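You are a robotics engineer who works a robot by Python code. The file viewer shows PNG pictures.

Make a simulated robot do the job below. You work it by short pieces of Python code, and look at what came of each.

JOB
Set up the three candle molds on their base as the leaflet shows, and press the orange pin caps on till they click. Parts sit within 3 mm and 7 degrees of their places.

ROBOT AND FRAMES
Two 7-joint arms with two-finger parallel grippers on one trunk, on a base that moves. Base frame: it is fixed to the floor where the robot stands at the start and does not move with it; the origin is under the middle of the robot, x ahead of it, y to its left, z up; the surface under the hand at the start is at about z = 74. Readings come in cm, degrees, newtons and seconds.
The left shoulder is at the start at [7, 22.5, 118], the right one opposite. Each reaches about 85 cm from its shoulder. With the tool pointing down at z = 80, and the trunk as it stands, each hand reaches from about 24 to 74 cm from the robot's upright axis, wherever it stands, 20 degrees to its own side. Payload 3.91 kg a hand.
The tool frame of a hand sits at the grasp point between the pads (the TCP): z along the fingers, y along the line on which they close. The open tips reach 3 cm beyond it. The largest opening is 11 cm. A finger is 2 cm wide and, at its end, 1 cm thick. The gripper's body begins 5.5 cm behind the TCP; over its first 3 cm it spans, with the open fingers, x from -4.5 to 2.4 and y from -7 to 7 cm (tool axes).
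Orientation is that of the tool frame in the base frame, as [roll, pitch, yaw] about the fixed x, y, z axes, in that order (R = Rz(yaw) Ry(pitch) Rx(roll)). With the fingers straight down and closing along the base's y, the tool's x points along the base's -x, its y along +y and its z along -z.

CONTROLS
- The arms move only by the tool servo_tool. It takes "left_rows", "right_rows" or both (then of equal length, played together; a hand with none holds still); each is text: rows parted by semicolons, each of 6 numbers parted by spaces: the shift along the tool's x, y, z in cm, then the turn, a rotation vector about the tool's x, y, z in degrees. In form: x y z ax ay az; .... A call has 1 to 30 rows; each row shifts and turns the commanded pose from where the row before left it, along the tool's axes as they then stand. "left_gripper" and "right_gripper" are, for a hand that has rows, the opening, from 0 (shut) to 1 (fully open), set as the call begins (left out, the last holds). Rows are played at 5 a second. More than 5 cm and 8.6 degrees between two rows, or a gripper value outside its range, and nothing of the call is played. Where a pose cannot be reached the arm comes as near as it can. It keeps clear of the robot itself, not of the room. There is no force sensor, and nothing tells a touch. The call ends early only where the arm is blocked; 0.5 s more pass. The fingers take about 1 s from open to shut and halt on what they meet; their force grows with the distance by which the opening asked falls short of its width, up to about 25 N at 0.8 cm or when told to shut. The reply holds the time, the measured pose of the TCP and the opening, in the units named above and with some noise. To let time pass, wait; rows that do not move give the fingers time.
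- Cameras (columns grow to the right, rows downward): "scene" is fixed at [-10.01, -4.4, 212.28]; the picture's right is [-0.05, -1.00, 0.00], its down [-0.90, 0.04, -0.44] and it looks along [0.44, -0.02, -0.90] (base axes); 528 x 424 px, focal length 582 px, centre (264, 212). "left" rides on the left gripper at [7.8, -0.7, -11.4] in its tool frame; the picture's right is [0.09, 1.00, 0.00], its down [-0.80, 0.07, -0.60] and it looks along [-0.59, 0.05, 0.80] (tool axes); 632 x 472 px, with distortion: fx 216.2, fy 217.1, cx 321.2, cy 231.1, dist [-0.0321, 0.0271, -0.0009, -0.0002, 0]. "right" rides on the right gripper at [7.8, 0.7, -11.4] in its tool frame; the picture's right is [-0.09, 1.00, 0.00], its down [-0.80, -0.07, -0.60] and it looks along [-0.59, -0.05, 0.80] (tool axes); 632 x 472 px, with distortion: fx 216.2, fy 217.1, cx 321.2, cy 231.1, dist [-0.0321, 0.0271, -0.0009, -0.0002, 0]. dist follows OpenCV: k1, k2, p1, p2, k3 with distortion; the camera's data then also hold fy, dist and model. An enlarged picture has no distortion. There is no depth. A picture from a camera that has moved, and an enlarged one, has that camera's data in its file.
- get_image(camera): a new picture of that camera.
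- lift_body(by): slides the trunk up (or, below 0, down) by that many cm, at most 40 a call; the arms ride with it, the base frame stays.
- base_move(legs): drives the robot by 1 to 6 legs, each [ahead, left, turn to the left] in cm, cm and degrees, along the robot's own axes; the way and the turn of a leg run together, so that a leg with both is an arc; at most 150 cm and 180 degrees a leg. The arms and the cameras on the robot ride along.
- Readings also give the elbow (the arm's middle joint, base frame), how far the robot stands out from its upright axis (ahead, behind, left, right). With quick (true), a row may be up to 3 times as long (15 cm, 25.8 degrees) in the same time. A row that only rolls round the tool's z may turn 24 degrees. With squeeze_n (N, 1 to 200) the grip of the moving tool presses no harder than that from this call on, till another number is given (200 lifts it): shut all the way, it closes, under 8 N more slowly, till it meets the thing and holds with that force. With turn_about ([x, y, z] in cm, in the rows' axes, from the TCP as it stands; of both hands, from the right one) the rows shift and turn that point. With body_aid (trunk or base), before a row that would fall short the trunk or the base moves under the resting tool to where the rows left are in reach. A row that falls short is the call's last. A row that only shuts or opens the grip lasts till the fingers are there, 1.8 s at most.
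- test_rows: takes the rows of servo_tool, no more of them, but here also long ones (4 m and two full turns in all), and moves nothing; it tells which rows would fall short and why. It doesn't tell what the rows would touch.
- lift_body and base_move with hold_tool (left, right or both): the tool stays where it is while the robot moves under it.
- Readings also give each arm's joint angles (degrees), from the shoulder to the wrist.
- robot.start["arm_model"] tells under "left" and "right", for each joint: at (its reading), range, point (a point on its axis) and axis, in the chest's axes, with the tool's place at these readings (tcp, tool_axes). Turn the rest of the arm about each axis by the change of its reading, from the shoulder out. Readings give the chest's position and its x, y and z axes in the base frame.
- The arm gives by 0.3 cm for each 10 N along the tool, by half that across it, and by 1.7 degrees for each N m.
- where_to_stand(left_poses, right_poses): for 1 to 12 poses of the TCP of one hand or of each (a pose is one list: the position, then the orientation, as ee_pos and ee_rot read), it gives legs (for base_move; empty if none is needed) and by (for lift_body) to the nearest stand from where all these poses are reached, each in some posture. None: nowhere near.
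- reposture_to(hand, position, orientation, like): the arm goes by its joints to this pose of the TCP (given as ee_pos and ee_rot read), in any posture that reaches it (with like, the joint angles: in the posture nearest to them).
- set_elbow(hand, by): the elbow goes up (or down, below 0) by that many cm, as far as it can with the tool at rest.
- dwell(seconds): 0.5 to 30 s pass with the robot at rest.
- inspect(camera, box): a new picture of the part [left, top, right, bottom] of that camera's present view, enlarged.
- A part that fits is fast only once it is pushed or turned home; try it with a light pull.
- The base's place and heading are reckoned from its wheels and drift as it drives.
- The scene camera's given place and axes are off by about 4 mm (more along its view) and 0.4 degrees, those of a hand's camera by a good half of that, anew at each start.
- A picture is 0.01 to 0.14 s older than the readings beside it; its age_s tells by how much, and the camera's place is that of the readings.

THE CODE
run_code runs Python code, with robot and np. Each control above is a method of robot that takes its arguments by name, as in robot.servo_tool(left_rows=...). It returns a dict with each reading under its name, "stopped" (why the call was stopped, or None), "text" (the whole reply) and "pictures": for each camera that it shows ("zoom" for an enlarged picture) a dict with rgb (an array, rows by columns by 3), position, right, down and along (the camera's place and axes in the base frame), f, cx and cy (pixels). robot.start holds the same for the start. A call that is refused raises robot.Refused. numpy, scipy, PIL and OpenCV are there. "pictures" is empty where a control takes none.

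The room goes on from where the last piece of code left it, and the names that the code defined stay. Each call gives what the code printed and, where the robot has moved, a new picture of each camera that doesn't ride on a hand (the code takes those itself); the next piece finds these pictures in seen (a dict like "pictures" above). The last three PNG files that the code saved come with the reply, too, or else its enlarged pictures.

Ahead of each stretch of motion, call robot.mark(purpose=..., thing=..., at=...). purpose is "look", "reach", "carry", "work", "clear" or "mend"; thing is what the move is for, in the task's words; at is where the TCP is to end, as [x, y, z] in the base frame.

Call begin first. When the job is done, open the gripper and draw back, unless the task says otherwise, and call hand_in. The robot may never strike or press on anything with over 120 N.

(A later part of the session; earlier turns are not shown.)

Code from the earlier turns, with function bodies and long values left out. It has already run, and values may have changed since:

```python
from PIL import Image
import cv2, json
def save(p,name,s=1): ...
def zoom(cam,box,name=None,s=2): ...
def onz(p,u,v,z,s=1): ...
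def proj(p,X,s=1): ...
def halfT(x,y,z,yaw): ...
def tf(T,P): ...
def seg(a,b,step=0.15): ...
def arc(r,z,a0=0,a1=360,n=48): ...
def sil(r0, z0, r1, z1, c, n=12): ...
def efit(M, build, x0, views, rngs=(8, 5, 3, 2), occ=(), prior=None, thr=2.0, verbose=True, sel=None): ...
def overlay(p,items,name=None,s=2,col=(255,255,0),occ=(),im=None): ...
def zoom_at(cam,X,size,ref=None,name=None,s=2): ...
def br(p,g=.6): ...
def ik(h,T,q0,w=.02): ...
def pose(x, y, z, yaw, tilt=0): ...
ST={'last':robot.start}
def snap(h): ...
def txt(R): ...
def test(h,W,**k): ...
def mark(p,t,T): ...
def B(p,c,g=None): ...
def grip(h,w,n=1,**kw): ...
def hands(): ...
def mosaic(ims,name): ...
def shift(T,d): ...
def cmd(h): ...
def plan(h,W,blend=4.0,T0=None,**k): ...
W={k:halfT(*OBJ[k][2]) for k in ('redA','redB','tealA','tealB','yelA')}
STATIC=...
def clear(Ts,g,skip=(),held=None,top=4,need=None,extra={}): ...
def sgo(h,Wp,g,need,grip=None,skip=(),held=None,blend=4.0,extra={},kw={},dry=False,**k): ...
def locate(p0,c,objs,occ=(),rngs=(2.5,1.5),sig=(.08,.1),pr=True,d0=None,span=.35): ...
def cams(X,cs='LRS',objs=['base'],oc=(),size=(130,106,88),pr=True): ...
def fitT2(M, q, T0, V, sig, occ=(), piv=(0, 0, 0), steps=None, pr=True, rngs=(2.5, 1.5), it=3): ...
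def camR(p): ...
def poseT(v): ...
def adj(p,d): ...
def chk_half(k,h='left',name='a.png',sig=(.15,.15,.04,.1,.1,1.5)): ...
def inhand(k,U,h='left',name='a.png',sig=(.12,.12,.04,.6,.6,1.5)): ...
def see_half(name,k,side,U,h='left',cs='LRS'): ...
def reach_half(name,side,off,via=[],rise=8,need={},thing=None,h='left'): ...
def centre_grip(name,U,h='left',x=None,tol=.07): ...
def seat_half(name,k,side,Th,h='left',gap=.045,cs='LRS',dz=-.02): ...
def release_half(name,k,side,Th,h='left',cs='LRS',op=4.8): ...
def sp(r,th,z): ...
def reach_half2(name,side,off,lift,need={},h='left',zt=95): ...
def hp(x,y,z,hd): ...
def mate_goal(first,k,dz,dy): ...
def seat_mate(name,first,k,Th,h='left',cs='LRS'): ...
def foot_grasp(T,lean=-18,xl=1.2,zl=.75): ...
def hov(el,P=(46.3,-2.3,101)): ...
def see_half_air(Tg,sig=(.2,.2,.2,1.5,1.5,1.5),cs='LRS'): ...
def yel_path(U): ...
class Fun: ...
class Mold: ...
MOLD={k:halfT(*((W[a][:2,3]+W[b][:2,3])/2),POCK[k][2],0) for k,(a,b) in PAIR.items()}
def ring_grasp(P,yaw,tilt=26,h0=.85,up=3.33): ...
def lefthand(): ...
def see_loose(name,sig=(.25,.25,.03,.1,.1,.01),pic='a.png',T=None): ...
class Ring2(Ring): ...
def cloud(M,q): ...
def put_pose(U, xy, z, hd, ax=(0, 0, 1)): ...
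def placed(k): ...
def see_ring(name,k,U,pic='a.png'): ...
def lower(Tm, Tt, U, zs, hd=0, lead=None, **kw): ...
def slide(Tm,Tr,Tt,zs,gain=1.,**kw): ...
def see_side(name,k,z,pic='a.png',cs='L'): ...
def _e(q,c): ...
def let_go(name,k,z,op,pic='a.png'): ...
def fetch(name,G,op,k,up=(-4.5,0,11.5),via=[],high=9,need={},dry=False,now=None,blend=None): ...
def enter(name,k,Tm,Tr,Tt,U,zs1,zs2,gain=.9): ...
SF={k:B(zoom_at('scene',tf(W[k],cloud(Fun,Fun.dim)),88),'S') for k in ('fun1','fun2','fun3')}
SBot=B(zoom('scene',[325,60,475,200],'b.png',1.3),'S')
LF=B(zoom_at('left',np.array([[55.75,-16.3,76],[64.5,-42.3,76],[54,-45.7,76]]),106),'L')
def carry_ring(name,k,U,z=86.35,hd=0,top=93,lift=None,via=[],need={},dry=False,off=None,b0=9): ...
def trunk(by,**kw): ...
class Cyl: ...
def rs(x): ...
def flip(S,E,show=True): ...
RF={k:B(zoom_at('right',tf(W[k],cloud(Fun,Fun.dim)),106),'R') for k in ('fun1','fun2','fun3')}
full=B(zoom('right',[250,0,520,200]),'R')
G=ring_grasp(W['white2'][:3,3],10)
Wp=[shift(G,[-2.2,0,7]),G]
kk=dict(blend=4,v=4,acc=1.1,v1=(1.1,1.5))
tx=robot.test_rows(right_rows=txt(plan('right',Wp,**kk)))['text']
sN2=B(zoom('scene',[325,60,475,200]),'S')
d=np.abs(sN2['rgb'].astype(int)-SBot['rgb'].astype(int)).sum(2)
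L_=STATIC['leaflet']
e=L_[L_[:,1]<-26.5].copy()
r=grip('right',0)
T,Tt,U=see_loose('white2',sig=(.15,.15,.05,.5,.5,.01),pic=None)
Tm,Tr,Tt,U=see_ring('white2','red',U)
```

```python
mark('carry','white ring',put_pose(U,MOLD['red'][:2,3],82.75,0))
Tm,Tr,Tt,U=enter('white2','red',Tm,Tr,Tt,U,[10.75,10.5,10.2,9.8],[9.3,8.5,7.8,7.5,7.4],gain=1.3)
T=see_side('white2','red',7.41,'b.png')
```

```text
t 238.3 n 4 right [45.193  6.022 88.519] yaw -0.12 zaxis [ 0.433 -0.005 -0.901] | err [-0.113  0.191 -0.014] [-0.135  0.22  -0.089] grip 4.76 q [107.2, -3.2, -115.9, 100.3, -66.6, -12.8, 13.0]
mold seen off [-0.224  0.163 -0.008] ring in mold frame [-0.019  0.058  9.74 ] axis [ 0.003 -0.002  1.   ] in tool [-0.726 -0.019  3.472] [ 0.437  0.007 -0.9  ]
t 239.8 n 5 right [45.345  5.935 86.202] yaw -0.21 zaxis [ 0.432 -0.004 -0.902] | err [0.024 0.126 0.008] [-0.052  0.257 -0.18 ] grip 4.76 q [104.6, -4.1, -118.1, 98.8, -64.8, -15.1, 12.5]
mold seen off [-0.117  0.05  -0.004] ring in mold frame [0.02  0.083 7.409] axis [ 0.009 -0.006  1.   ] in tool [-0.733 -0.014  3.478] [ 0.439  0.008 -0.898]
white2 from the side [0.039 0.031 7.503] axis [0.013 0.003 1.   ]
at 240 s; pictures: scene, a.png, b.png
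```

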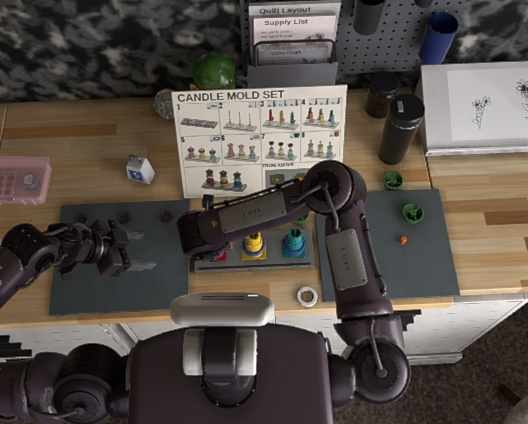

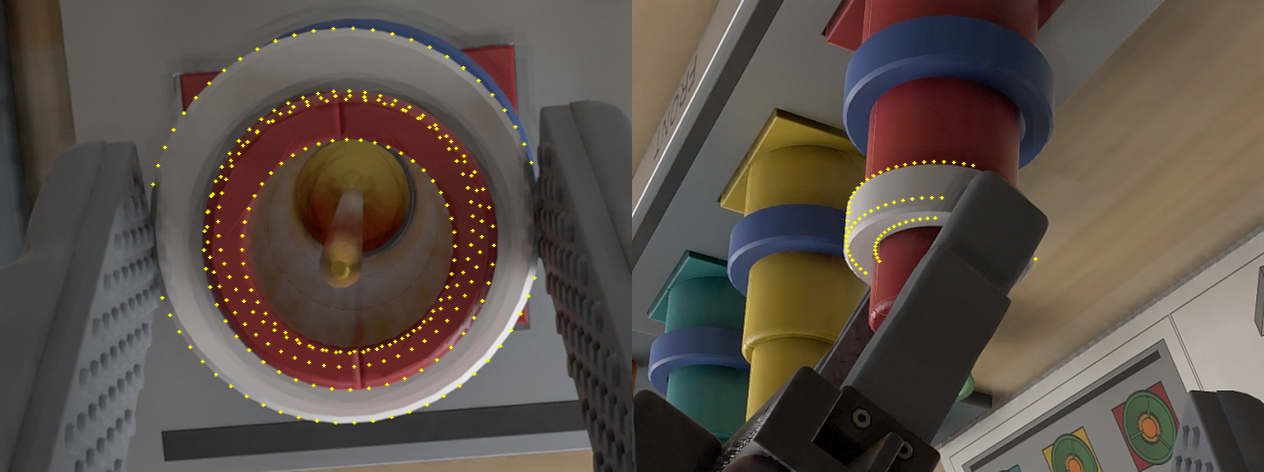

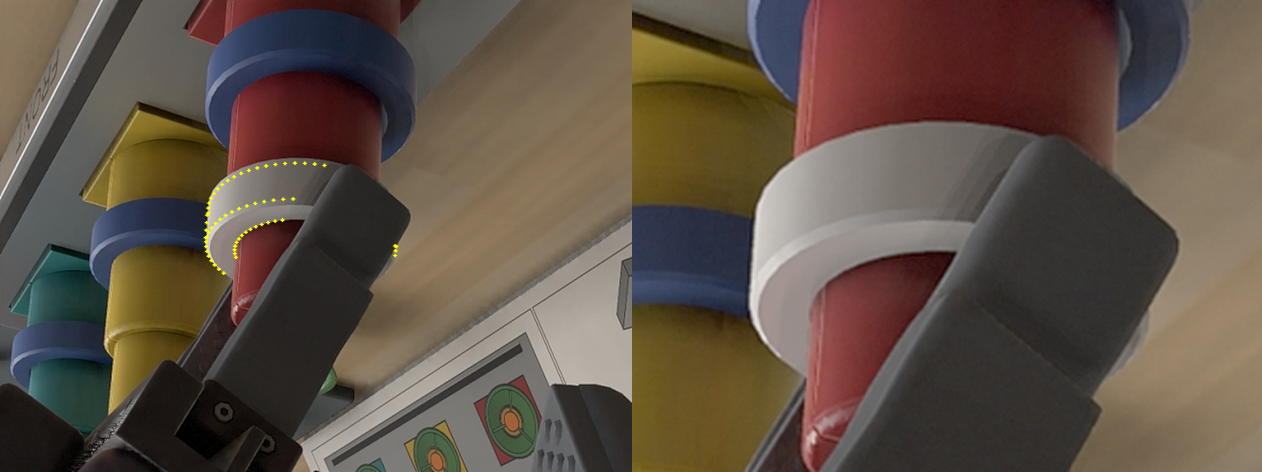

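```python
let_go('white2','red',7.41,6.2,'b.png')
qR=np.array(ST['last']['right_joint angles']); T0=cmd('right')
for hd in (-70,-45,-20,0,30,60):
    G=ring_grasp(W['white3'][:3,3],hd); q,e=ik('right',G,qR); q2,e2=ik('right',shift(G,[0,0,12]),qR); print(hd,np.round(q),round(e,2),np.round(q2),round(e2,2)); clear([G],6.2,skip=['white3'],top=2)
    test('right',[shift(T0,[-4.5,0,8]),shift(G,[0,0,9]),G])
```

```text
t 240.5 n 1 right [45.356  6.004 86.288] yaw -0.18 zaxis [ 0.434 -0.005 -0.901] | err [0.035 0.196 0.094] [-0.133  0.167 -0.148] grip 6.16 q [104.6, -4.3, -118.0, 98.6, -65.0, -14.9, 12.5]
white2 from the side [0.014 0.015 7.477] axis [0.018 0.001 1.   ]
-70 [  97.    8. -134.  116.  -74.  -14.   87.] 0.0 [ 120.   10. -127.  130.  -74.    5.   89.] 0.0
clear [('base', (2.92, 0, 3)), ('tealB', (4.39, 0, 4))] of 1
every row is in reach
-45 [  96.   10. -135.  123.  -73.  -29.   68.] 0.0 [ 121.   13. -128.  138.  -73.   -8.   72.] 0.0
clear [('base', (3.65, 0, 2)), ('blue3', (6.04, 0, 3))] of 1
every row is in reach
-20 [  92.   24. -134.  129.  -69.  -46.   35.] 0.0 [ 108.   30. -119.  144.  -84.  -26.   44.] 0.09
clear [('base', (4.8, 0, 2)), ('tealB', (7.32, 0, 2))] of 1
every row is in reach
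0 [  93.   40. -138.  133.  -45.  -53.  -12.] 0.0 [  91.   49. -104.  144.  -84.  -36.    5.] 1.46
clear [('base', (6.11, 0, 2)), ('cap2', (6.86, 0, 1))] of 1
every row is in reach
30 [  88.   66. -136.  133.  -22.  -40.  -81.] 0.0 [ 21.  63. -30. 144. -84. -33. -62.] 1.18
clear [('base', (4.28, 0, 0)), ('cap2', (6.35, 0, 1))] of 1
every row is in reach
60 [  89.   71. -132.  129.  -27.  -19. -111.] 0.0 [ 104.   81. -118.  142.  -53.   -9.  -95.] 0.0
clear [('base', (3.19, 0, 1)), ('cap2', (4.2, 0, 4))] of 1
every row is in reach
at 240 s; pictures: scene, b.png
```

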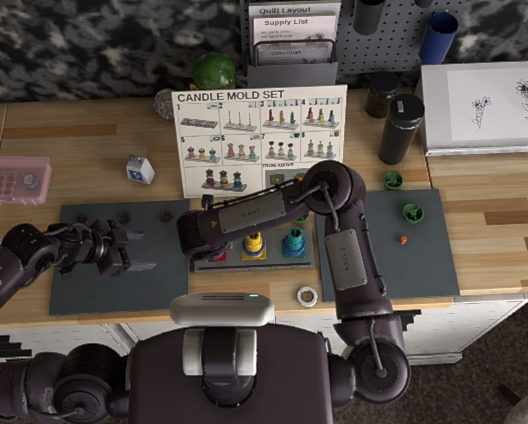

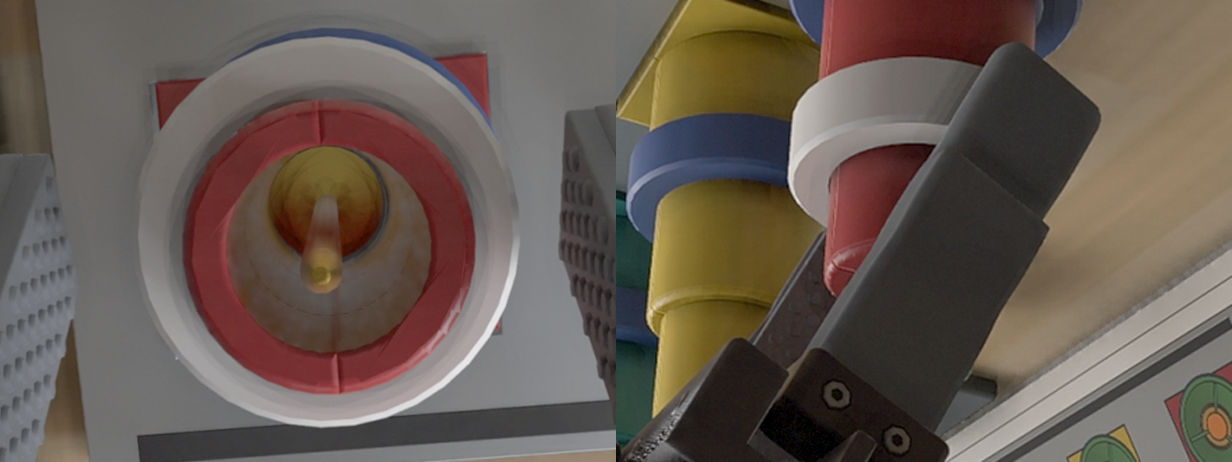

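```python
G=ring_grasp(W['white3'][:3,3],-45)
fetch('white3',G,6.2,'red',up=(-5,0,7.5),via=[pose(36.5,-7,92,-28,26)],high=8)
T,Tt,U=see_loose('white3'); W['white3']=T; print('tool vs goal',Tt[:3,3]-ring_grasp(T[:3,3],-45)[:3,3])
```

```text
clear [('white3', (0.65, 89, 0)), ('white2', (0.66, 0, 2)), ('redA', (1.43, 2, 2)), ('redB', (1.48, 0, 0))] of 104
t 243.6 n 14 right [ 33.018 -16.145  77.497] yaw -45.05 zaxis [ 0.308 -0.308 -0.9  ] | err [-0.14   0.004  0.01 ] [ 0.133  0.035 -0.05 ] grip 6.16 q [100.4, 5.6, -139.9, 123.8, -67.3, -26.1, 70.7]
white3 at [ 33.619 -16.725  74.031] moved [-0.18   0.032 -0.1  ] in tool [-0.758 -0.013  3.483] axis [ 0.435 -0.002 -0.9  ]
tool vs goal [ 0.    -0.021  0.136]
at 244 s; pictures: scene, a.png
```

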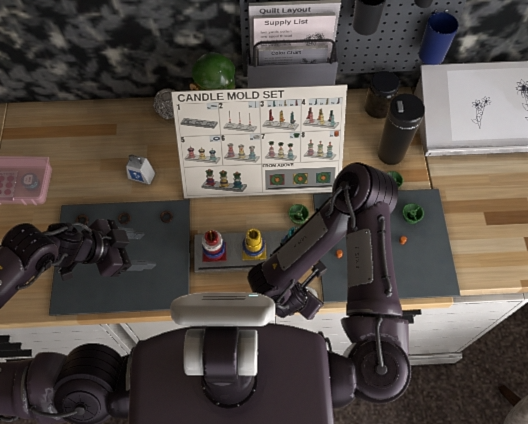

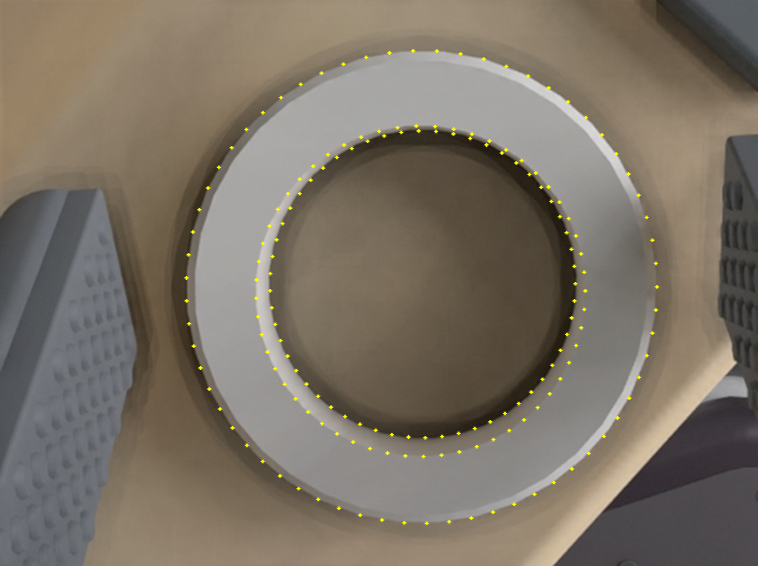

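```python
r=grip('right',0); assert 4.6<r['right_grip_width']<5.05
T,Tt,U=see_loose('white3',sig=(.15,.15,.05,.5,.5,.01),pic=None)
carry_ring('white3','yellow',U,z=86.25,lift=[3,3,19],b0=8)
Tm,Tr,Tt,U=see_ring('white3','yellow',U)
```

```text
t 244.8 n 1 right [ 33.148 -16.074  77.687] yaw -45.05 zaxis [ 0.308 -0.312 -0.899] | err [-0.01   0.075  0.201] [-0.155  0.034 -0.049] grip 4.67 q [100.5, 5.6, -139.7, 123.8, -67.6, -25.8, 70.6]
white3 at [ 33.942 -16.886  74.123] moved [ 0.323 -0.161  0.092] in tool [-0.544  0.002  3.701] axis [ 0.441 -0.003 -0.897]
clear [('yelB', (0.39, 100, 'held')), ('yelA', (0.41, 100, 'held')), ('pin_yellow', (1.54, 96, 'held')), ('base', (3.89, 2, 2))] of 115
t 248.2 n 15 right [45.02  -4.041 89.705] yaw 0.00 zaxis [ 0.442  0.005 -0.897] | err [ 0.025  0.103 -0.085] [ 0.126 -0.039 -0.056] grip 4.67 q [119.2, 11.0, -127.3, 118.2, -55.2, -14.0, 12.0]
mold seen off [-0.123  0.205  0.039] ring in mold frame [-0.033 -0.027 10.757] axis [ 0.001 -0.003  1.   ] in tool [-0.548 -0.001  3.704] [ 0.442 -0.001 -0.897]
at 248 s; pictures: scene, a.png
```

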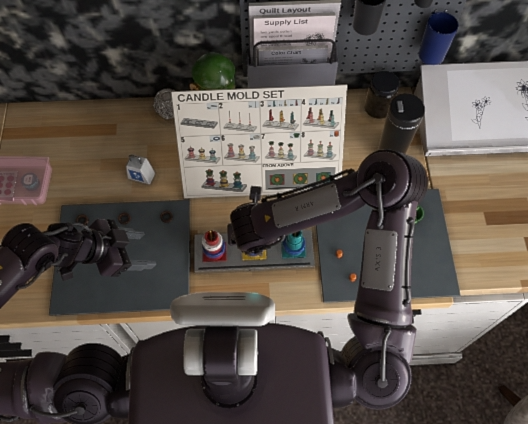

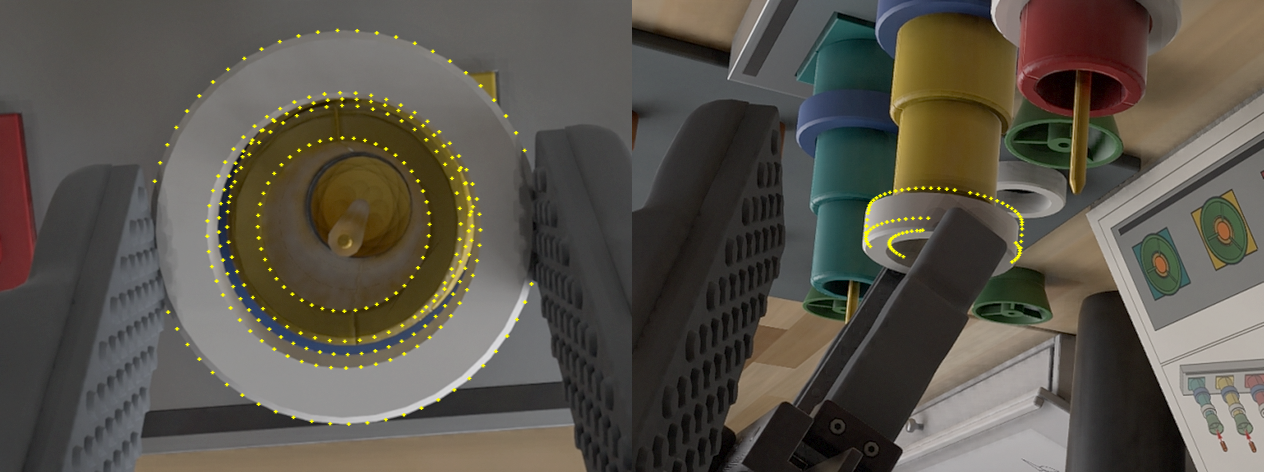

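```python
mark('carry','white ring',put_pose(U,MOLD['yellow'][:2,3],82.75,0))
Tm,Tr,Tt,U=enter('white3','yellow',Tm,Tr,Tt,U,[10.58,10.38,10.1,9.75],[9.3,8.5,7.8,7.5,7.42],gain=1.3)
T=see_side('white3','yellow',7.41,'b.png')
```

```text
t 249.4 n 4 right [45.243 -4.01  88.915] yaw 0.02 zaxis [ 0.443  0.006 -0.897] | err [0.204 0.1   0.132] [ 0.216 -0.093 -0.039] grip 4.67 q [117.7, 10.4, -128.0, 117.3, -54.6, -15.1, 11.8]
mold seen off [0.04  0.202 0.041] ring in mold frame [0.031 0.018 9.957] axis [-0.006 -0.006  1.   ] in tool [-0.549 -0.006  3.714] [ 0.438  0.    -0.899]
t 250.5 n 5 right [44.927 -3.916 86.403] yaw -0.04 zaxis [ 0.443  0.004 -0.896] | err [-0.09   0.211  0.157] [ 0.141 -0.106 -0.096] grip 4.67 q [114.2, 8.9, -129.8, 115.5, -53.2, -18.2, 11.4]
mold seen off [-0.278  0.236  0.023] ring in mold frame [0.034 0.065 7.45 ] axis [-0.008 -0.006  1.   ] in tool [-0.557 -0.     3.726] [ 0.437  0.001 -0.899]
white3 from the side [-0.017 -0.002  7.366] axis [0.04  0.017 0.999]
at 251 s; pictures: scene, a.png, b.png
```

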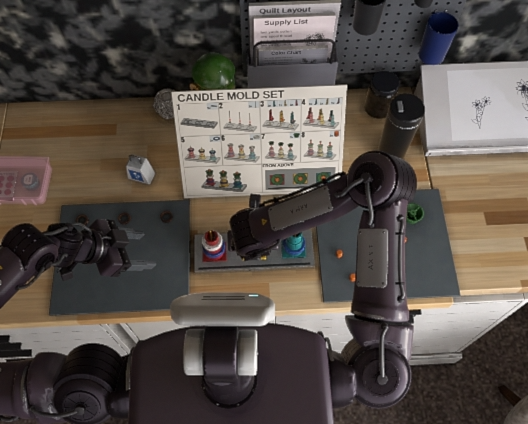

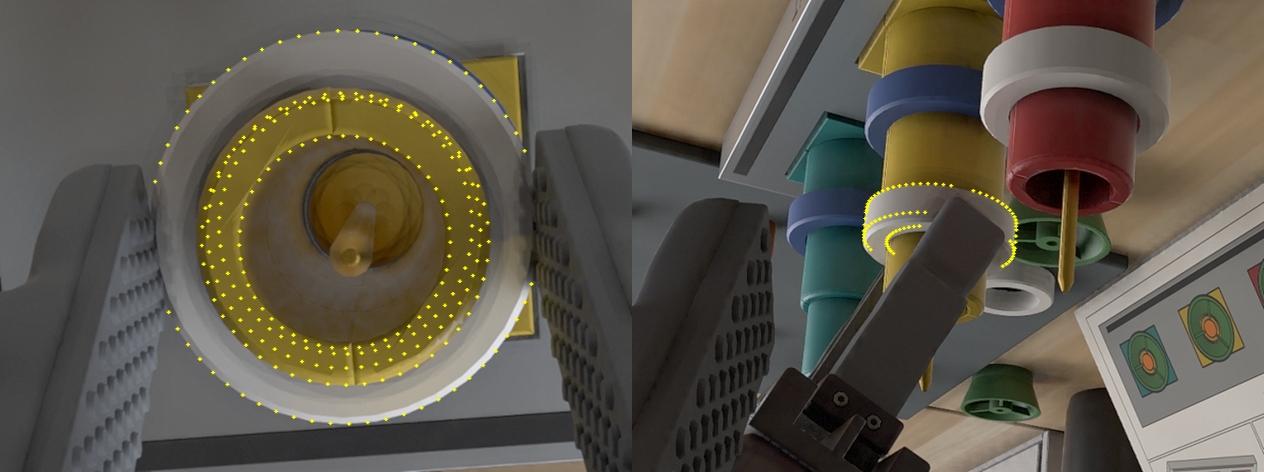

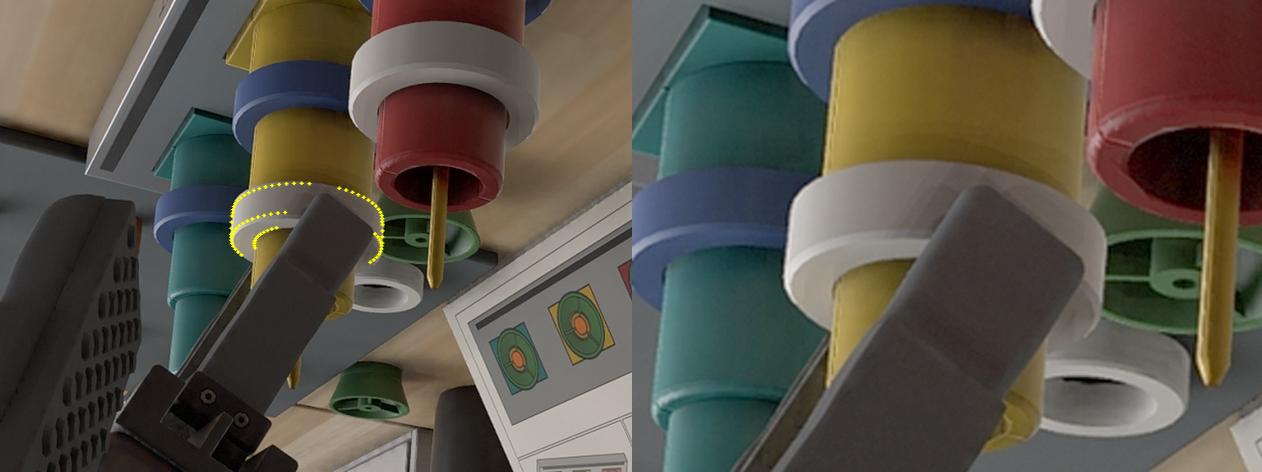

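```python
let_go('white3','yellow',7.41,6.2,'b.png')
G=ring_grasp(W['white1'][:3,3],-5,h0=.75,up=3.27)
fetch('white1',G,6.2,'yellow',up=(0,0,9.5),via=[pose(53,-21,95,-3,26)],high=7,blend=[3.5,6,4])
T,Tt,U=see_loose('white1'); W['white1']=T; print('tool vs goal',Tt[:3,3]-ring_grasp(T[:3,3],-5,h0=.75,up=3.27)[:3,3])
```

```text
t 251.3 n 1 right [44.857 -3.983 86.154] yaw -0.04 zaxis [ 0.442  0.004 -0.897] | err [-0.159  0.144 -0.092] [ 0.113 -0.067 -0.095] grip 6.26 q [114.0, 8.8, -129.9, 115.3, -53.2, -18.4, 11.4]
white3 from the side [-0.016  0.047  7.492] axis [-0.006  0.007  1.   ]
clear [('white3', (0.62, 0, 0)), ('white1', (0.64, 99, 2)), ('fun1', (1.3, 100, 3)), ('yelA', (1.4, 0, 0))] of 115
Traceback (most recent call last):
  File "code141", line 4, in <module>
    fetch('white1',G,6.2,'yellow',up=(0,0,9.5),via=[pose(53,-21,95,-3,26)],high=7,blend=[3.5,6,4])
    ~~~~~^^^^^^^^^^^^^^^^^^^^^^^^^^^^^^^^^^^^^^^^^^^^^^^^^^^^^^^^^^^^^^^^^^^^^^^^^^^^^^^^^^^^^^^^^
  File "code119", line 7, in fetch
    sgo('right',Wp,op,nd,grip=op,extra=lefthand(),dry=dry,**kk)
    ~~~^^^^^^^^^^^^^^^^^^^^^^^^^^^^^^^^^^^^^^^^^^^^^^^^^^^^^^^^
  File "code42", line 36, in sgo
    clear(dense(h,Wp,blend,**k),g,skip,held,need=need,extra=extra)
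    ~~~~~^^^^^^^^^^^^^^^^^^^^^^^^^^^^^^^^^^^^^^^^^^^^^^^^^^^^^^^^^
  File "code42", line 27, in clear
    if m[0]<need.get(k,need['*']): raise RuntimeError('too close: %s %s'%(k,m))
                                   ^^^^^^^^^^^^^^^^^^^^^^^^^^^^^^^^^^^^^^^^^^^^
RuntimeError: too close: fun1 (1.3, 100, 3)
at 251 s; pictures: scene, b.png
```

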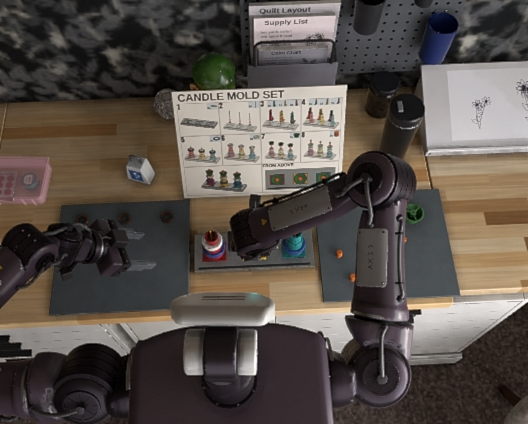

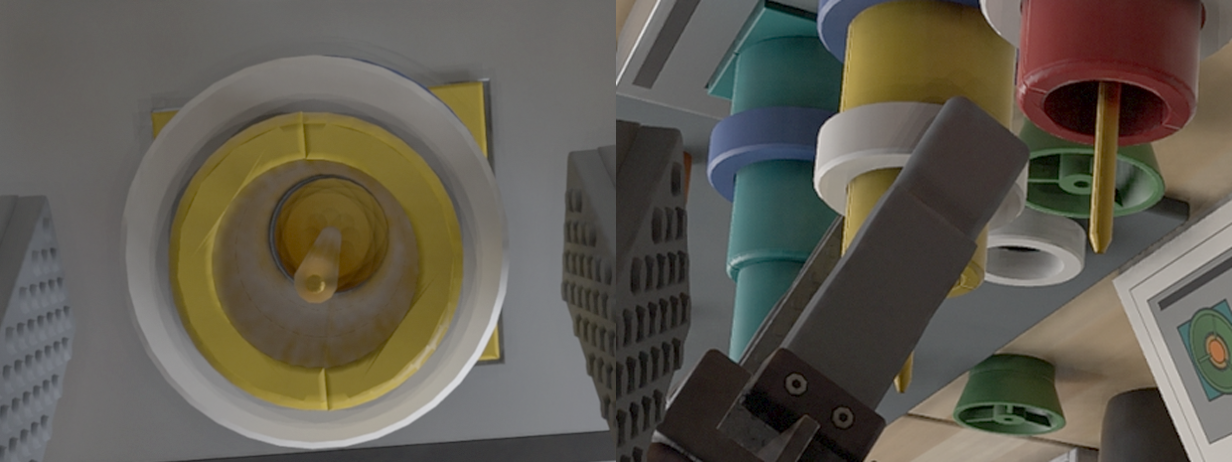

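```python
fetch('white1',G,6.2,'yellow',up=(0,0,9.5),via=[pose(53,-21,95,-3,26)],high=7,blend=[3.5,6,4],need={'fun1':1.1})
T,Tt,U=see_loose('white1'); W['white1']=T; print('tool vs goal',Tt[:3,3]-ring_grasp(T[:3,3],-5,h0=.75,up=3.27)[:3,3])
```

```text
clear [('white3', (0.62, 0, 0)), ('white1', (0.64, 99, 2)), ('fun1', (1.3, 100, 3)), ('yelA', (1.4, 0, 0))] of 115
t 254.9 n 15 right [ 56.596 -25.067  78.147] yaw -4.81 zaxis [ 0.443 -0.037 -0.896] | err [-0.057  0.022  0.017] [-0.021 -0.333  0.174] grip 6.26 q [92.8, 45.2, -125.2, 94.3, -40.1, -21.3, -40.0]
white1 at [ 57.348 -25.09   74.896] moved [-0.059  0.077  0.046] in tool [-0.771 -0.04   3.247] axis [ 0.444  0.    -0.896]
tool vs goal [-0.005 -0.043 -0.019]
at 255 s; pictures: scene, a.png
```

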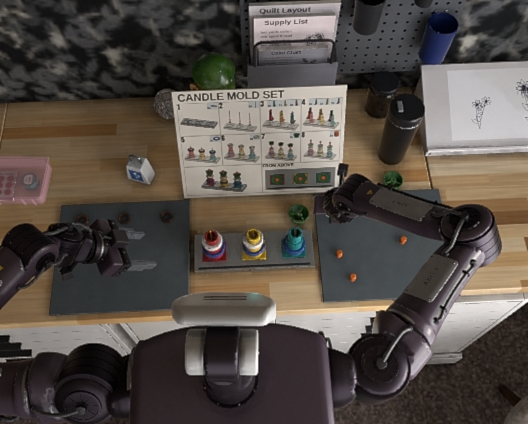

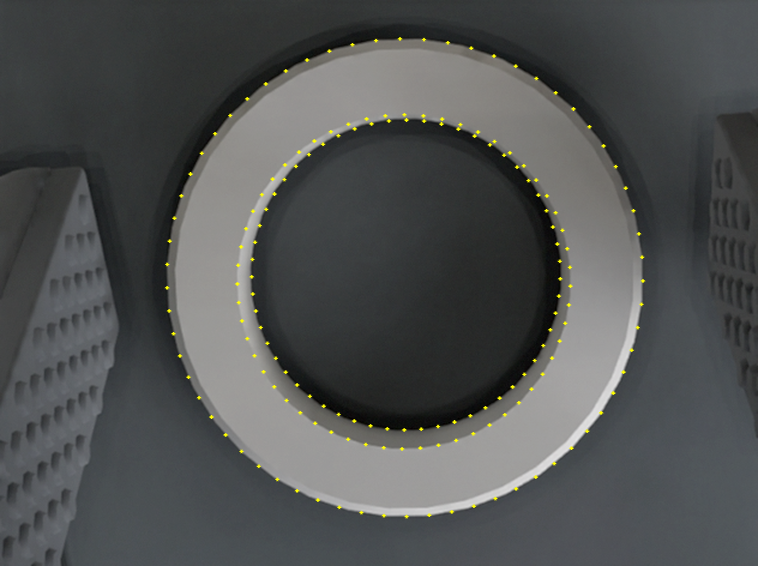

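```python
RF1b=B(zoom_at('right',tf(W['fun1'],cloud(Fun,Fun.dim)),106),'R'); save(RF1b,'b.png',1.2)
SF1b=B(zoom_at('scene',tf(W['fun1'],cloud(Fun,Fun.dim)),88),'S')
r=grip('right',0); assert 4.6<r['right_grip_width']<5.05
T,Tt,U=see_loose('white1',sig=(.15,.15,.05,.5,.5,.01),pic=None)
OFF=np.array([-.16,.08])
carry_ring('white1','teal',U,z=86.25,lift=[-1,0,18.5],b0=7,need={'fun1':1.3})
Tm,Tr,Tt,U=see_ring('white1','teal',U)
```

```text
t 256.2 n 1 right [ 56.621 -24.982  78.218] yaw -5.30 zaxis [ 0.441 -0.042 -0.896] | err [-0.033  0.107  0.087] [-0.109 -0.28  -0.318] grip 4.7 q [92.8, 45.0, -125.0, 94.3, -40.6, -21.4, -39.4]
white1 at [ 57.385 -25.055  74.911] moved [0.037 0.035 0.015] in tool [-0.777 -0.003  3.305] axis [ 0.44  -0.001 -0.898]
clear [('tealB', (0.37, 82, 'held')), ('tealA', (0.46, 82, 'held')), ('pin_teal', (1.56, 79, 'held')), ('fun1', (2.18, 0, 3))] of 95
t 259.3 n 13 right [ 45.361 -14.081  89.495] yaw -0.20 zaxis [ 0.437 -0.    -0.9  ] | err [-0.007  0.055 -0.055] [ 0.054  0.189 -0.193] grip 4.7 q [105.9, 40.8, -117.2, 124.3, -65.2, -24.9, -9.9]
mold seen off [-0.184  0.058  0.028] ring in mold frame [ 0.006  0.08  10.81 ] axis [-0.004  0.004  1.   ] in tool [-0.775  0.008  3.306] [ 0.434 -0.007 -0.901]
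at 259 s; pictures: scene, b.png, a.png
```

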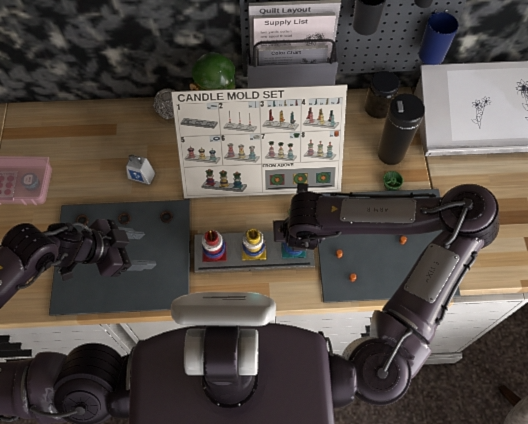

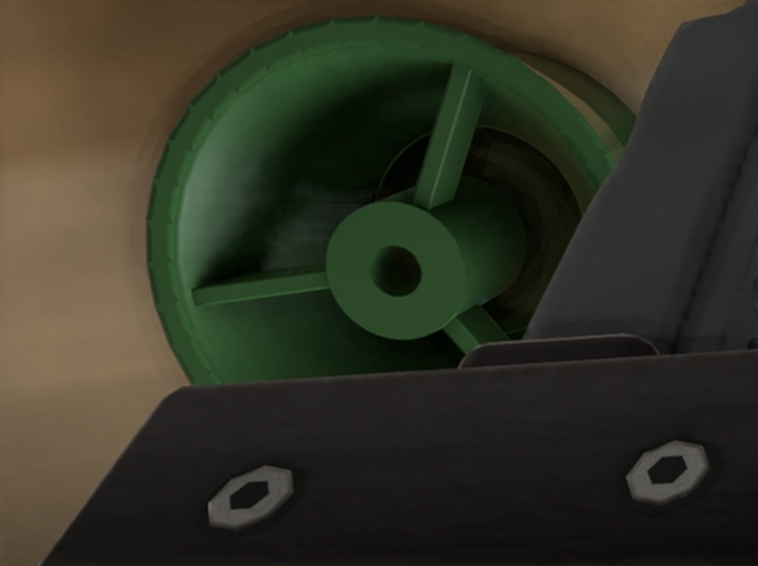

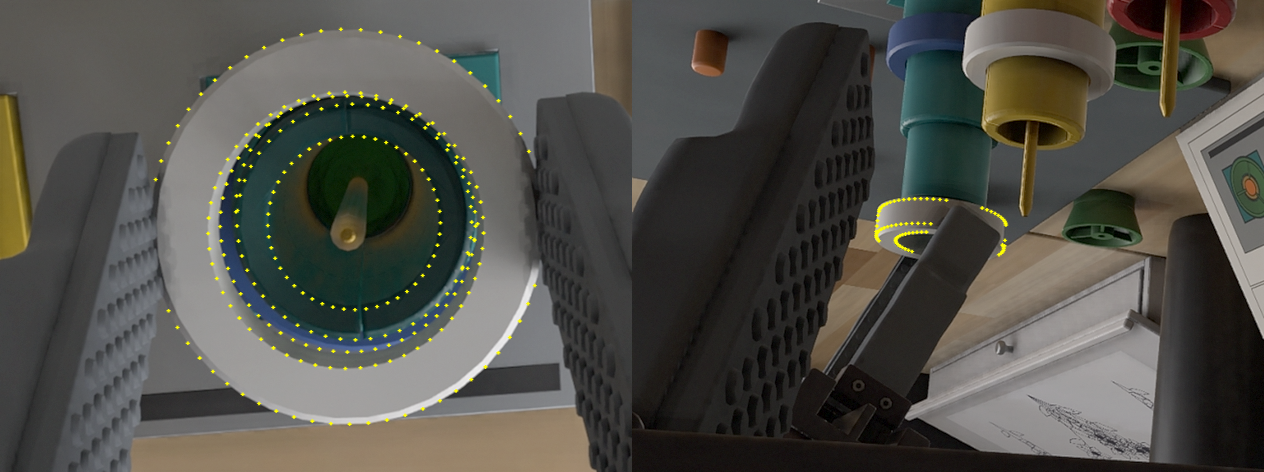

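```python
mark('carry','white ring',put_pose(U,MOLD['teal'][:2,3],82.75,0))
Tm,Tr,Tt,U=enter('white1','teal',Tm,Tr,Tt,U,[10.62,10.4,10.1,9.75],[9.3,8.5,7.8,7.5,7.41],gain=1.0)
T=see_side('white1','teal',7.41,'b.png')
```

```text
t 260.4 n 4 right [ 45.428 -14.166  88.454] yaw -0.12 zaxis [ 0.437 -0.002 -0.9  ] | err [ 0.064  0.052 -0.036] [-0.081  0.197 -0.113] grip 4.7 q [104.6, 40.7, -118.0, 123.6, -63.9, -26.3, -11.0]
mold seen off [-0.092  0.058  0.035] ring in mold frame [-0.017 -0.011  9.748] axis [-0.004  0.009  1.   ] in tool [-0.782  0.01   3.319] [ 0.432 -0.01  -0.902]
t 261.6 n 5 right [ 45.315 -14.098  86.203] yaw -0.20 zaxis [ 0.437 -0.002 -0.899] | err [-0.069  0.114  0.051] [-0.06   0.173 -0.196] grip 4.7 q [101.4, 40.1, -119.5, 121.7, -61.0, -29.3, -12.8]
mold seen off [-0.206  0.127  0.064] ring in mold frame [-0.02  -0.008  7.466] axis [-0.001  0.005  1.   ] in tool [-0.788  0.007  3.319] [ 0.436 -0.005 -0.9  ]
white1 from the side [-0.052  0.004  7.539] axis [0.005 0.005 1.   ]
at 262 s; pictures: scene, a.png, b.png
```

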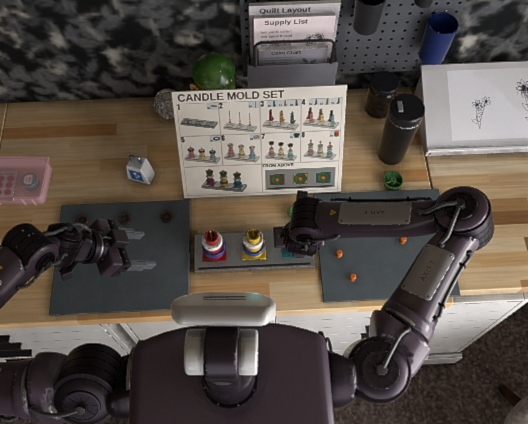

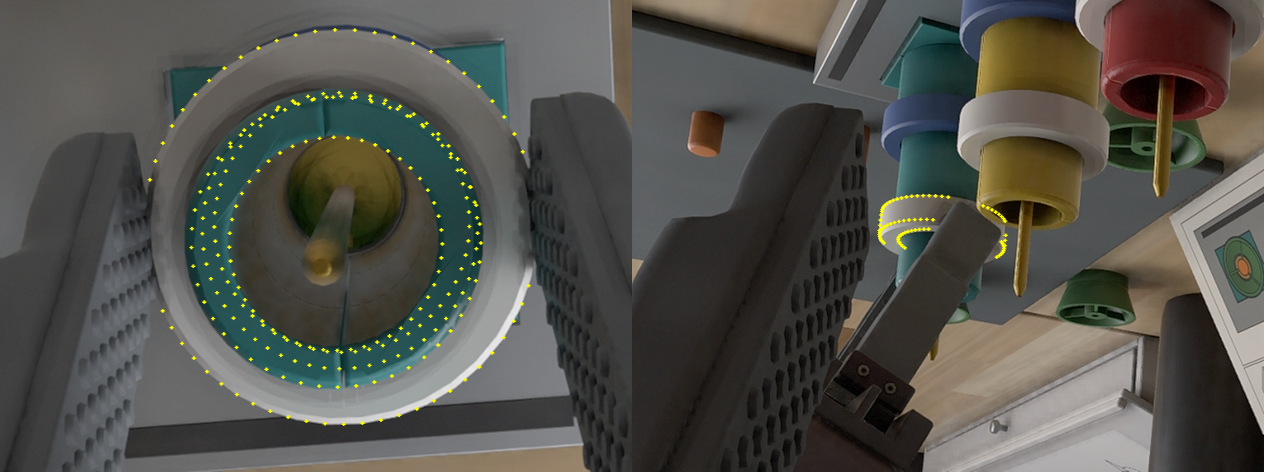

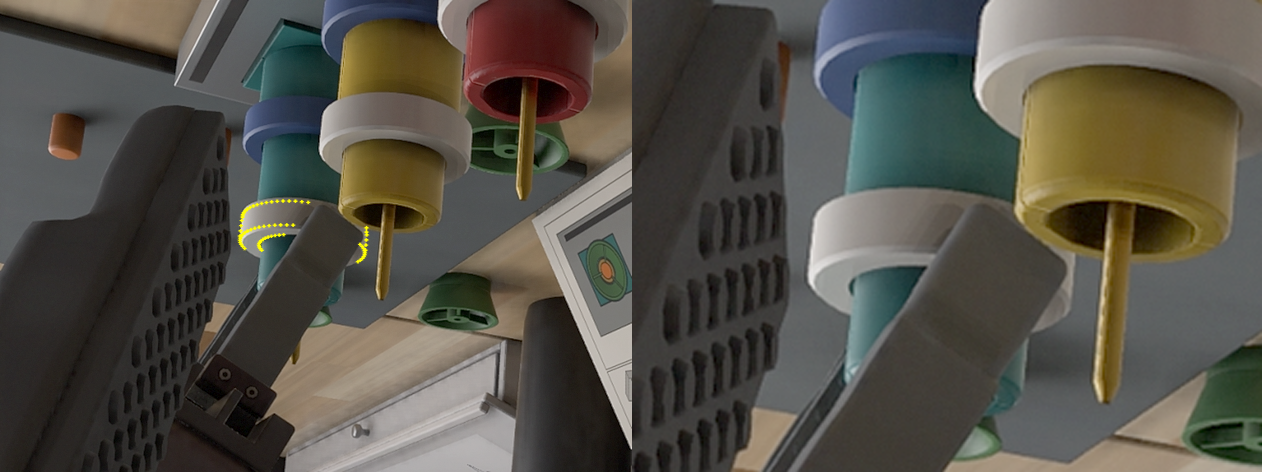

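```python
let_go('white1','teal',7.41,6.2,'b.png')
W['fun1']=halfT(55.75,-16.3,74.13,91); W['fun2']=halfT(54.15,-45.7,74.85,63); W['fun3']=halfT(64.9,-42.3,74.13,-5)
FV={'fun1':[SF['fun1'],RF['fun1'],RF1b],'fun2':[SF['fun2'],RF['fun2']],'fun3':[SF['fun3'],RF['fun3'],LF]}
for k in FV:
    W[k]=fitT2(Fun,Fun.dim,W[k],FV[k],(.25,.25,.02,.1,.1,4),pr=False,rngs=(5,3,2)); print(k,W[k][:3,3],np.degrees(np.arctan2(W[k][1,0],W[k][0,0])))
ims=[]
for k in FV:
    for v in FV[k]:
        im=overlay(v,[(Fun,Fun.dim,W[k])],s=2); uv=proj(v,tf(W[k],cloud(Fun,Fun.dim)),2); c=(uv.min(0)+uv.max(0))/2; w=(uv.max(0)-uv.min(0)).max()*1.25
        ims.append(cv2.resize(cv2.getRectSubPix(im,(int(w),int(w)),tuple(map(float,c))),(380,380)))
Image.fromarray(np.vstack([np.hstack(ims[:4]),np.hstack(ims[4:])])).save('a.png')
```

```text
t 262.4 n 1 right [ 45.306 -14.246  86.186] yaw -0.15 zaxis [ 0.444 -0.003 -0.896] | err [-0.078 -0.034  0.033] [-0.127 -0.296 -0.147] grip 6.19 q [101.4, 40.2, -119.6, 122.0, -61.0, -29.9, -12.7]
white1 from the side [-0.053 -0.007  7.528] axis [0.004 0.014 1.   ]
fun1 [ 55.772 -16.54   74.105] 88.95414866950368
fun2 [ 54.165 -45.745  74.826] 70.66699691311082
fun3 [ 64.302 -42.279  74.1  ] -6.142144914775563
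at 262 s; pictures: scene, b.png, a.png
```

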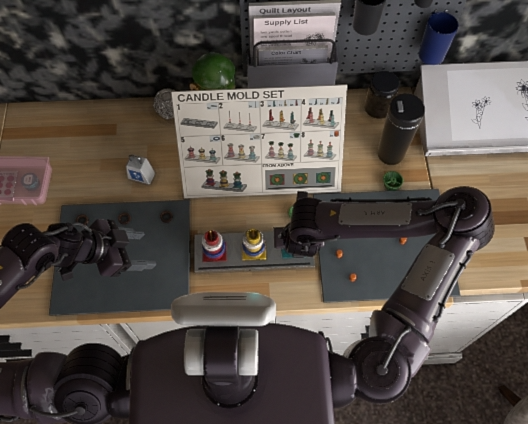

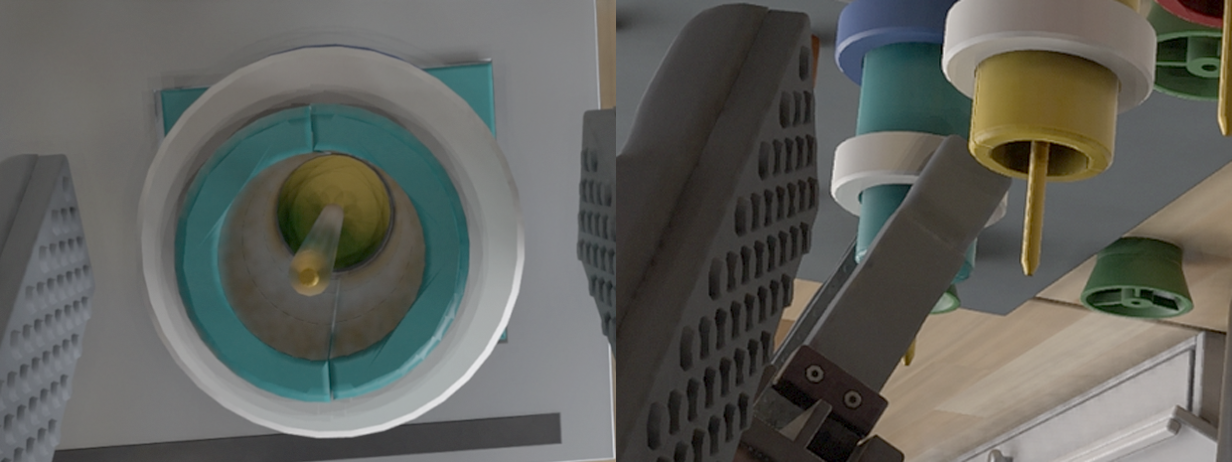

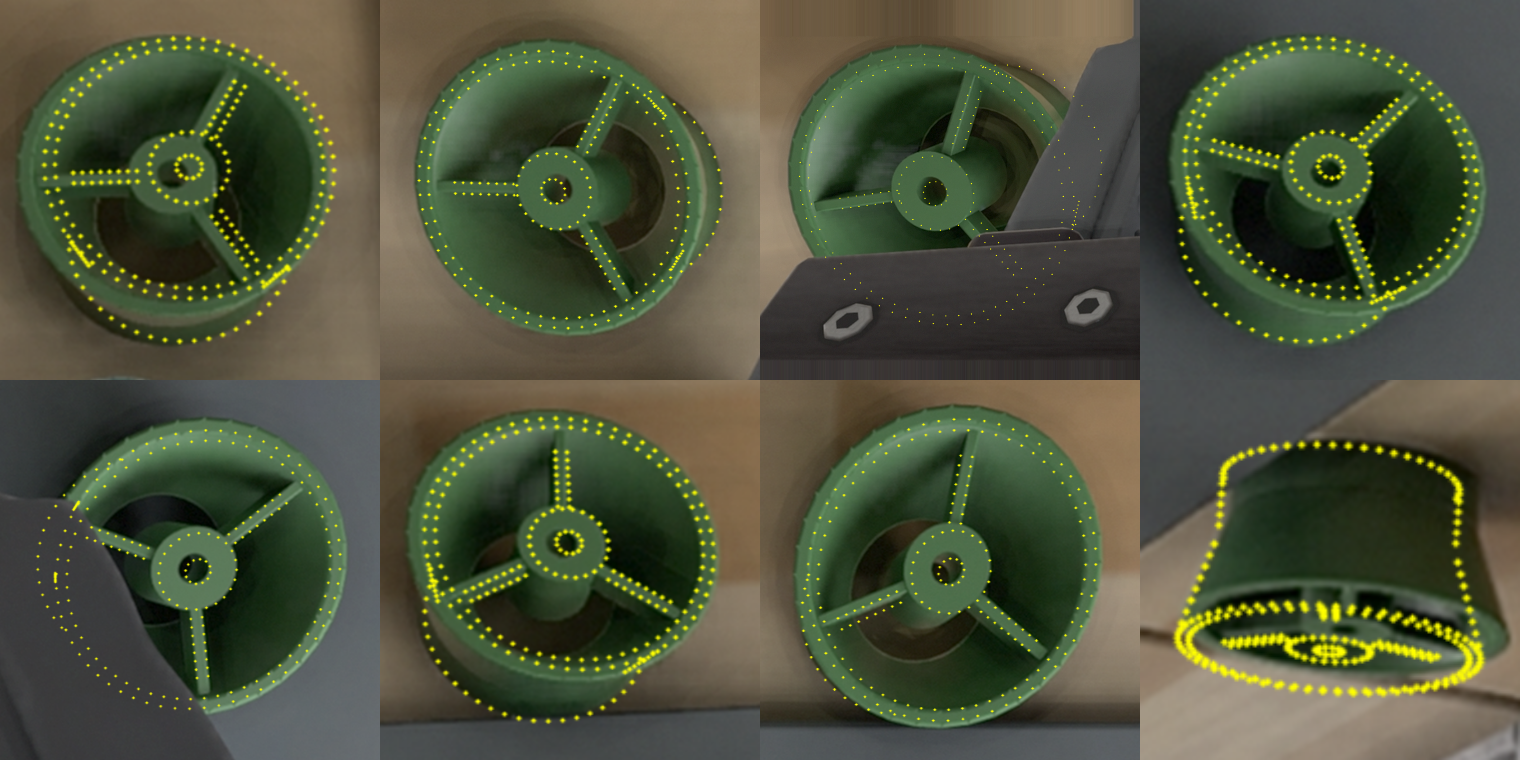

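```python
class Fun:
    dim=dict(rc=1.98,hc=1.0,rt=2.63,h=2.7,rin=2.38,rh=.73,hh=2.65,r0=.24,ro=1.22,ho=1.0,hs=2.4,ws=.09,hb=1.3)
    @staticmethod
    def edges(q,c):
        E=[arc(q['rt'],q['h']-.04,n=60),arc(q['rin'],q['h'],n=40),arc(q['rh'],q['hh'],n=28),arc(q['r0'],q['hh'],n=14),arc(q['rc'],.02,n=48),arc(q['ro'],q['ho'],n=36),arc(q['rh'],q['hb'],n=20)]
        E+=sil(q['rc'],.1,q['rc'],q['hc']-.1,c,5)+sil(q['rc']+.04,q['hc']+.1,q['rt']-.06,q['h']-.2,c,8)
        for a in np.radians([0,120,240]):
            u=np.array([np.cos(a),np.sin(a),0]); n=np.array([-u[1],u[0],0])
            for s in (1,-1): E.append(seg(u*(q['rh']+.15)+n*s*q['ws']+[0,0,q['hs']],u*2.05+n*s*q['ws']+[0,0,q['hs']],-8))
        return E
    @staticmethod
    def inside(q,P,e=.04):
        r=np.hypot(P[...,0],P[...,1]); z=P[...,2]; ro=np.interp(z,[q['hc'],q['h']],[q['rc'],q['rt']]); ri=np.where(z<q['ho']-.1,1.68,np.interp(z,[q['ho'],q['h']],[q['ro'],q['rin']]))
        return (z>e)&(((z<q['h']-e)&(r<ro-e)&(r>ri+e))|((r<q['rh']-e)&(r>q['r0']+e)&(z>q['hb']+e)&(z<q['hh']-e)))
_cloud2=cloud
def cloud(M,q):
    if M.__name__=='Fun': return np.vstack([arc(r,z,n=36)[0] for r,z in ((q['rc'],0),(q['rc'],q['hc']),((q['rc']+q['rt'])/2,(q['hc']+q['h'])/2),(q['rt'],q['h']),(q['rh'],q['hh']))])
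    return _cloud2(M,q)
VW=[(k,v) for k in FV for v in FV[k]]+[('fun1',SF1b)]; keys=list(Fun.dim); oc1=hands()
T0s=[]
for k,v in VW:
    T0s.append(fitT2(Fun,Fun.dim,W[k],[v],(.25,.25,.25 if v is LF else .02,.1,.1,2),pr=False,rngs=(4,2)))
def bld(x,i):
    q=dict(zip(keys,x[:len(keys)])); o=x[len(keys)+4*i:len(keys)+4*i+4]; return q,shift(T0s[i],o[:3])@poseT([0,0,0,0,0,o[3]]),VW[i][1]
x0=np.r_[[Fun.dim[k] for k in keys],np.zeros(4*len(VW))]; sg=np.r_[np.full(len(keys),.3),np.concatenate([[.3,.3,.3 if v is LF else .02,3] for k,v in VW])]
x=efit(Fun,bld,x0,[v for k,v in VW],rngs=(5,3,2,1.5),prior=lambda x:(x-x0)/sg)
Fun.dim=dict(zip(keys,np.round(x[:len(keys)],3))); print({k:float(v) for k,v in Fun.dim.items()})
ims=[]
for i,(k,v) in enumerate(VW):
    q,T,_=bld(x,i); print(k,T[:3,3],round(np.degrees(np.arctan2(T[1,0],T[0,0])),1))
    uv=proj(v,tf(T,cloud(Fun,q))); s=380/((uv.max(0)-uv.min(0)).max()*1.2); im=overlay(v,[(Fun,q,T)],s=s); c=(uv.min(0)+uv.max(0))/2*s
    ims.append(cv2.getRectSubPix(im,(380,380),tuple(map(float,c))))
Image.fromarray(np.vstack([np.hstack(ims[:4]),np.hstack(ims[4:8])])).save('a.png')
```

```text
fit n [264, 238, 165, 266, 189, 260, 229, 236, 259] med 0.27
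{'rc': 2.038, 'hc': 1.408, 'rt': 2.675, 'h': 2.61, 'rin': 2.398, 'rh': 0.752, 'hh': 2.585, 'r0': 0.262, 'ro': 1.222, 'ho': 0.789, 'hs': 2.481, 'ws': 0.106, 'hb': 1.216}
fun1 [ 55.798 -16.275  74.1  ] 89.1
fun1 [ 55.802 -16.479  74.114] 89.0
fun1 [ 55.759 -16.263  74.074] 89.1
fun2 [ 54.17  -45.749  74.829] 70.3
fun2 [ 54.195 -45.761  74.915] 70.5
fun3 [ 64.448 -42.238  74.097] -0.7
fun3 [ 64.426 -42.291  74.117] -8.2
fun3 [ 64.583 -42.265  73.996] -7.2
fun1 [ 55.794 -16.279  74.107] 89.0
at 262 s; pictures: a.png
```

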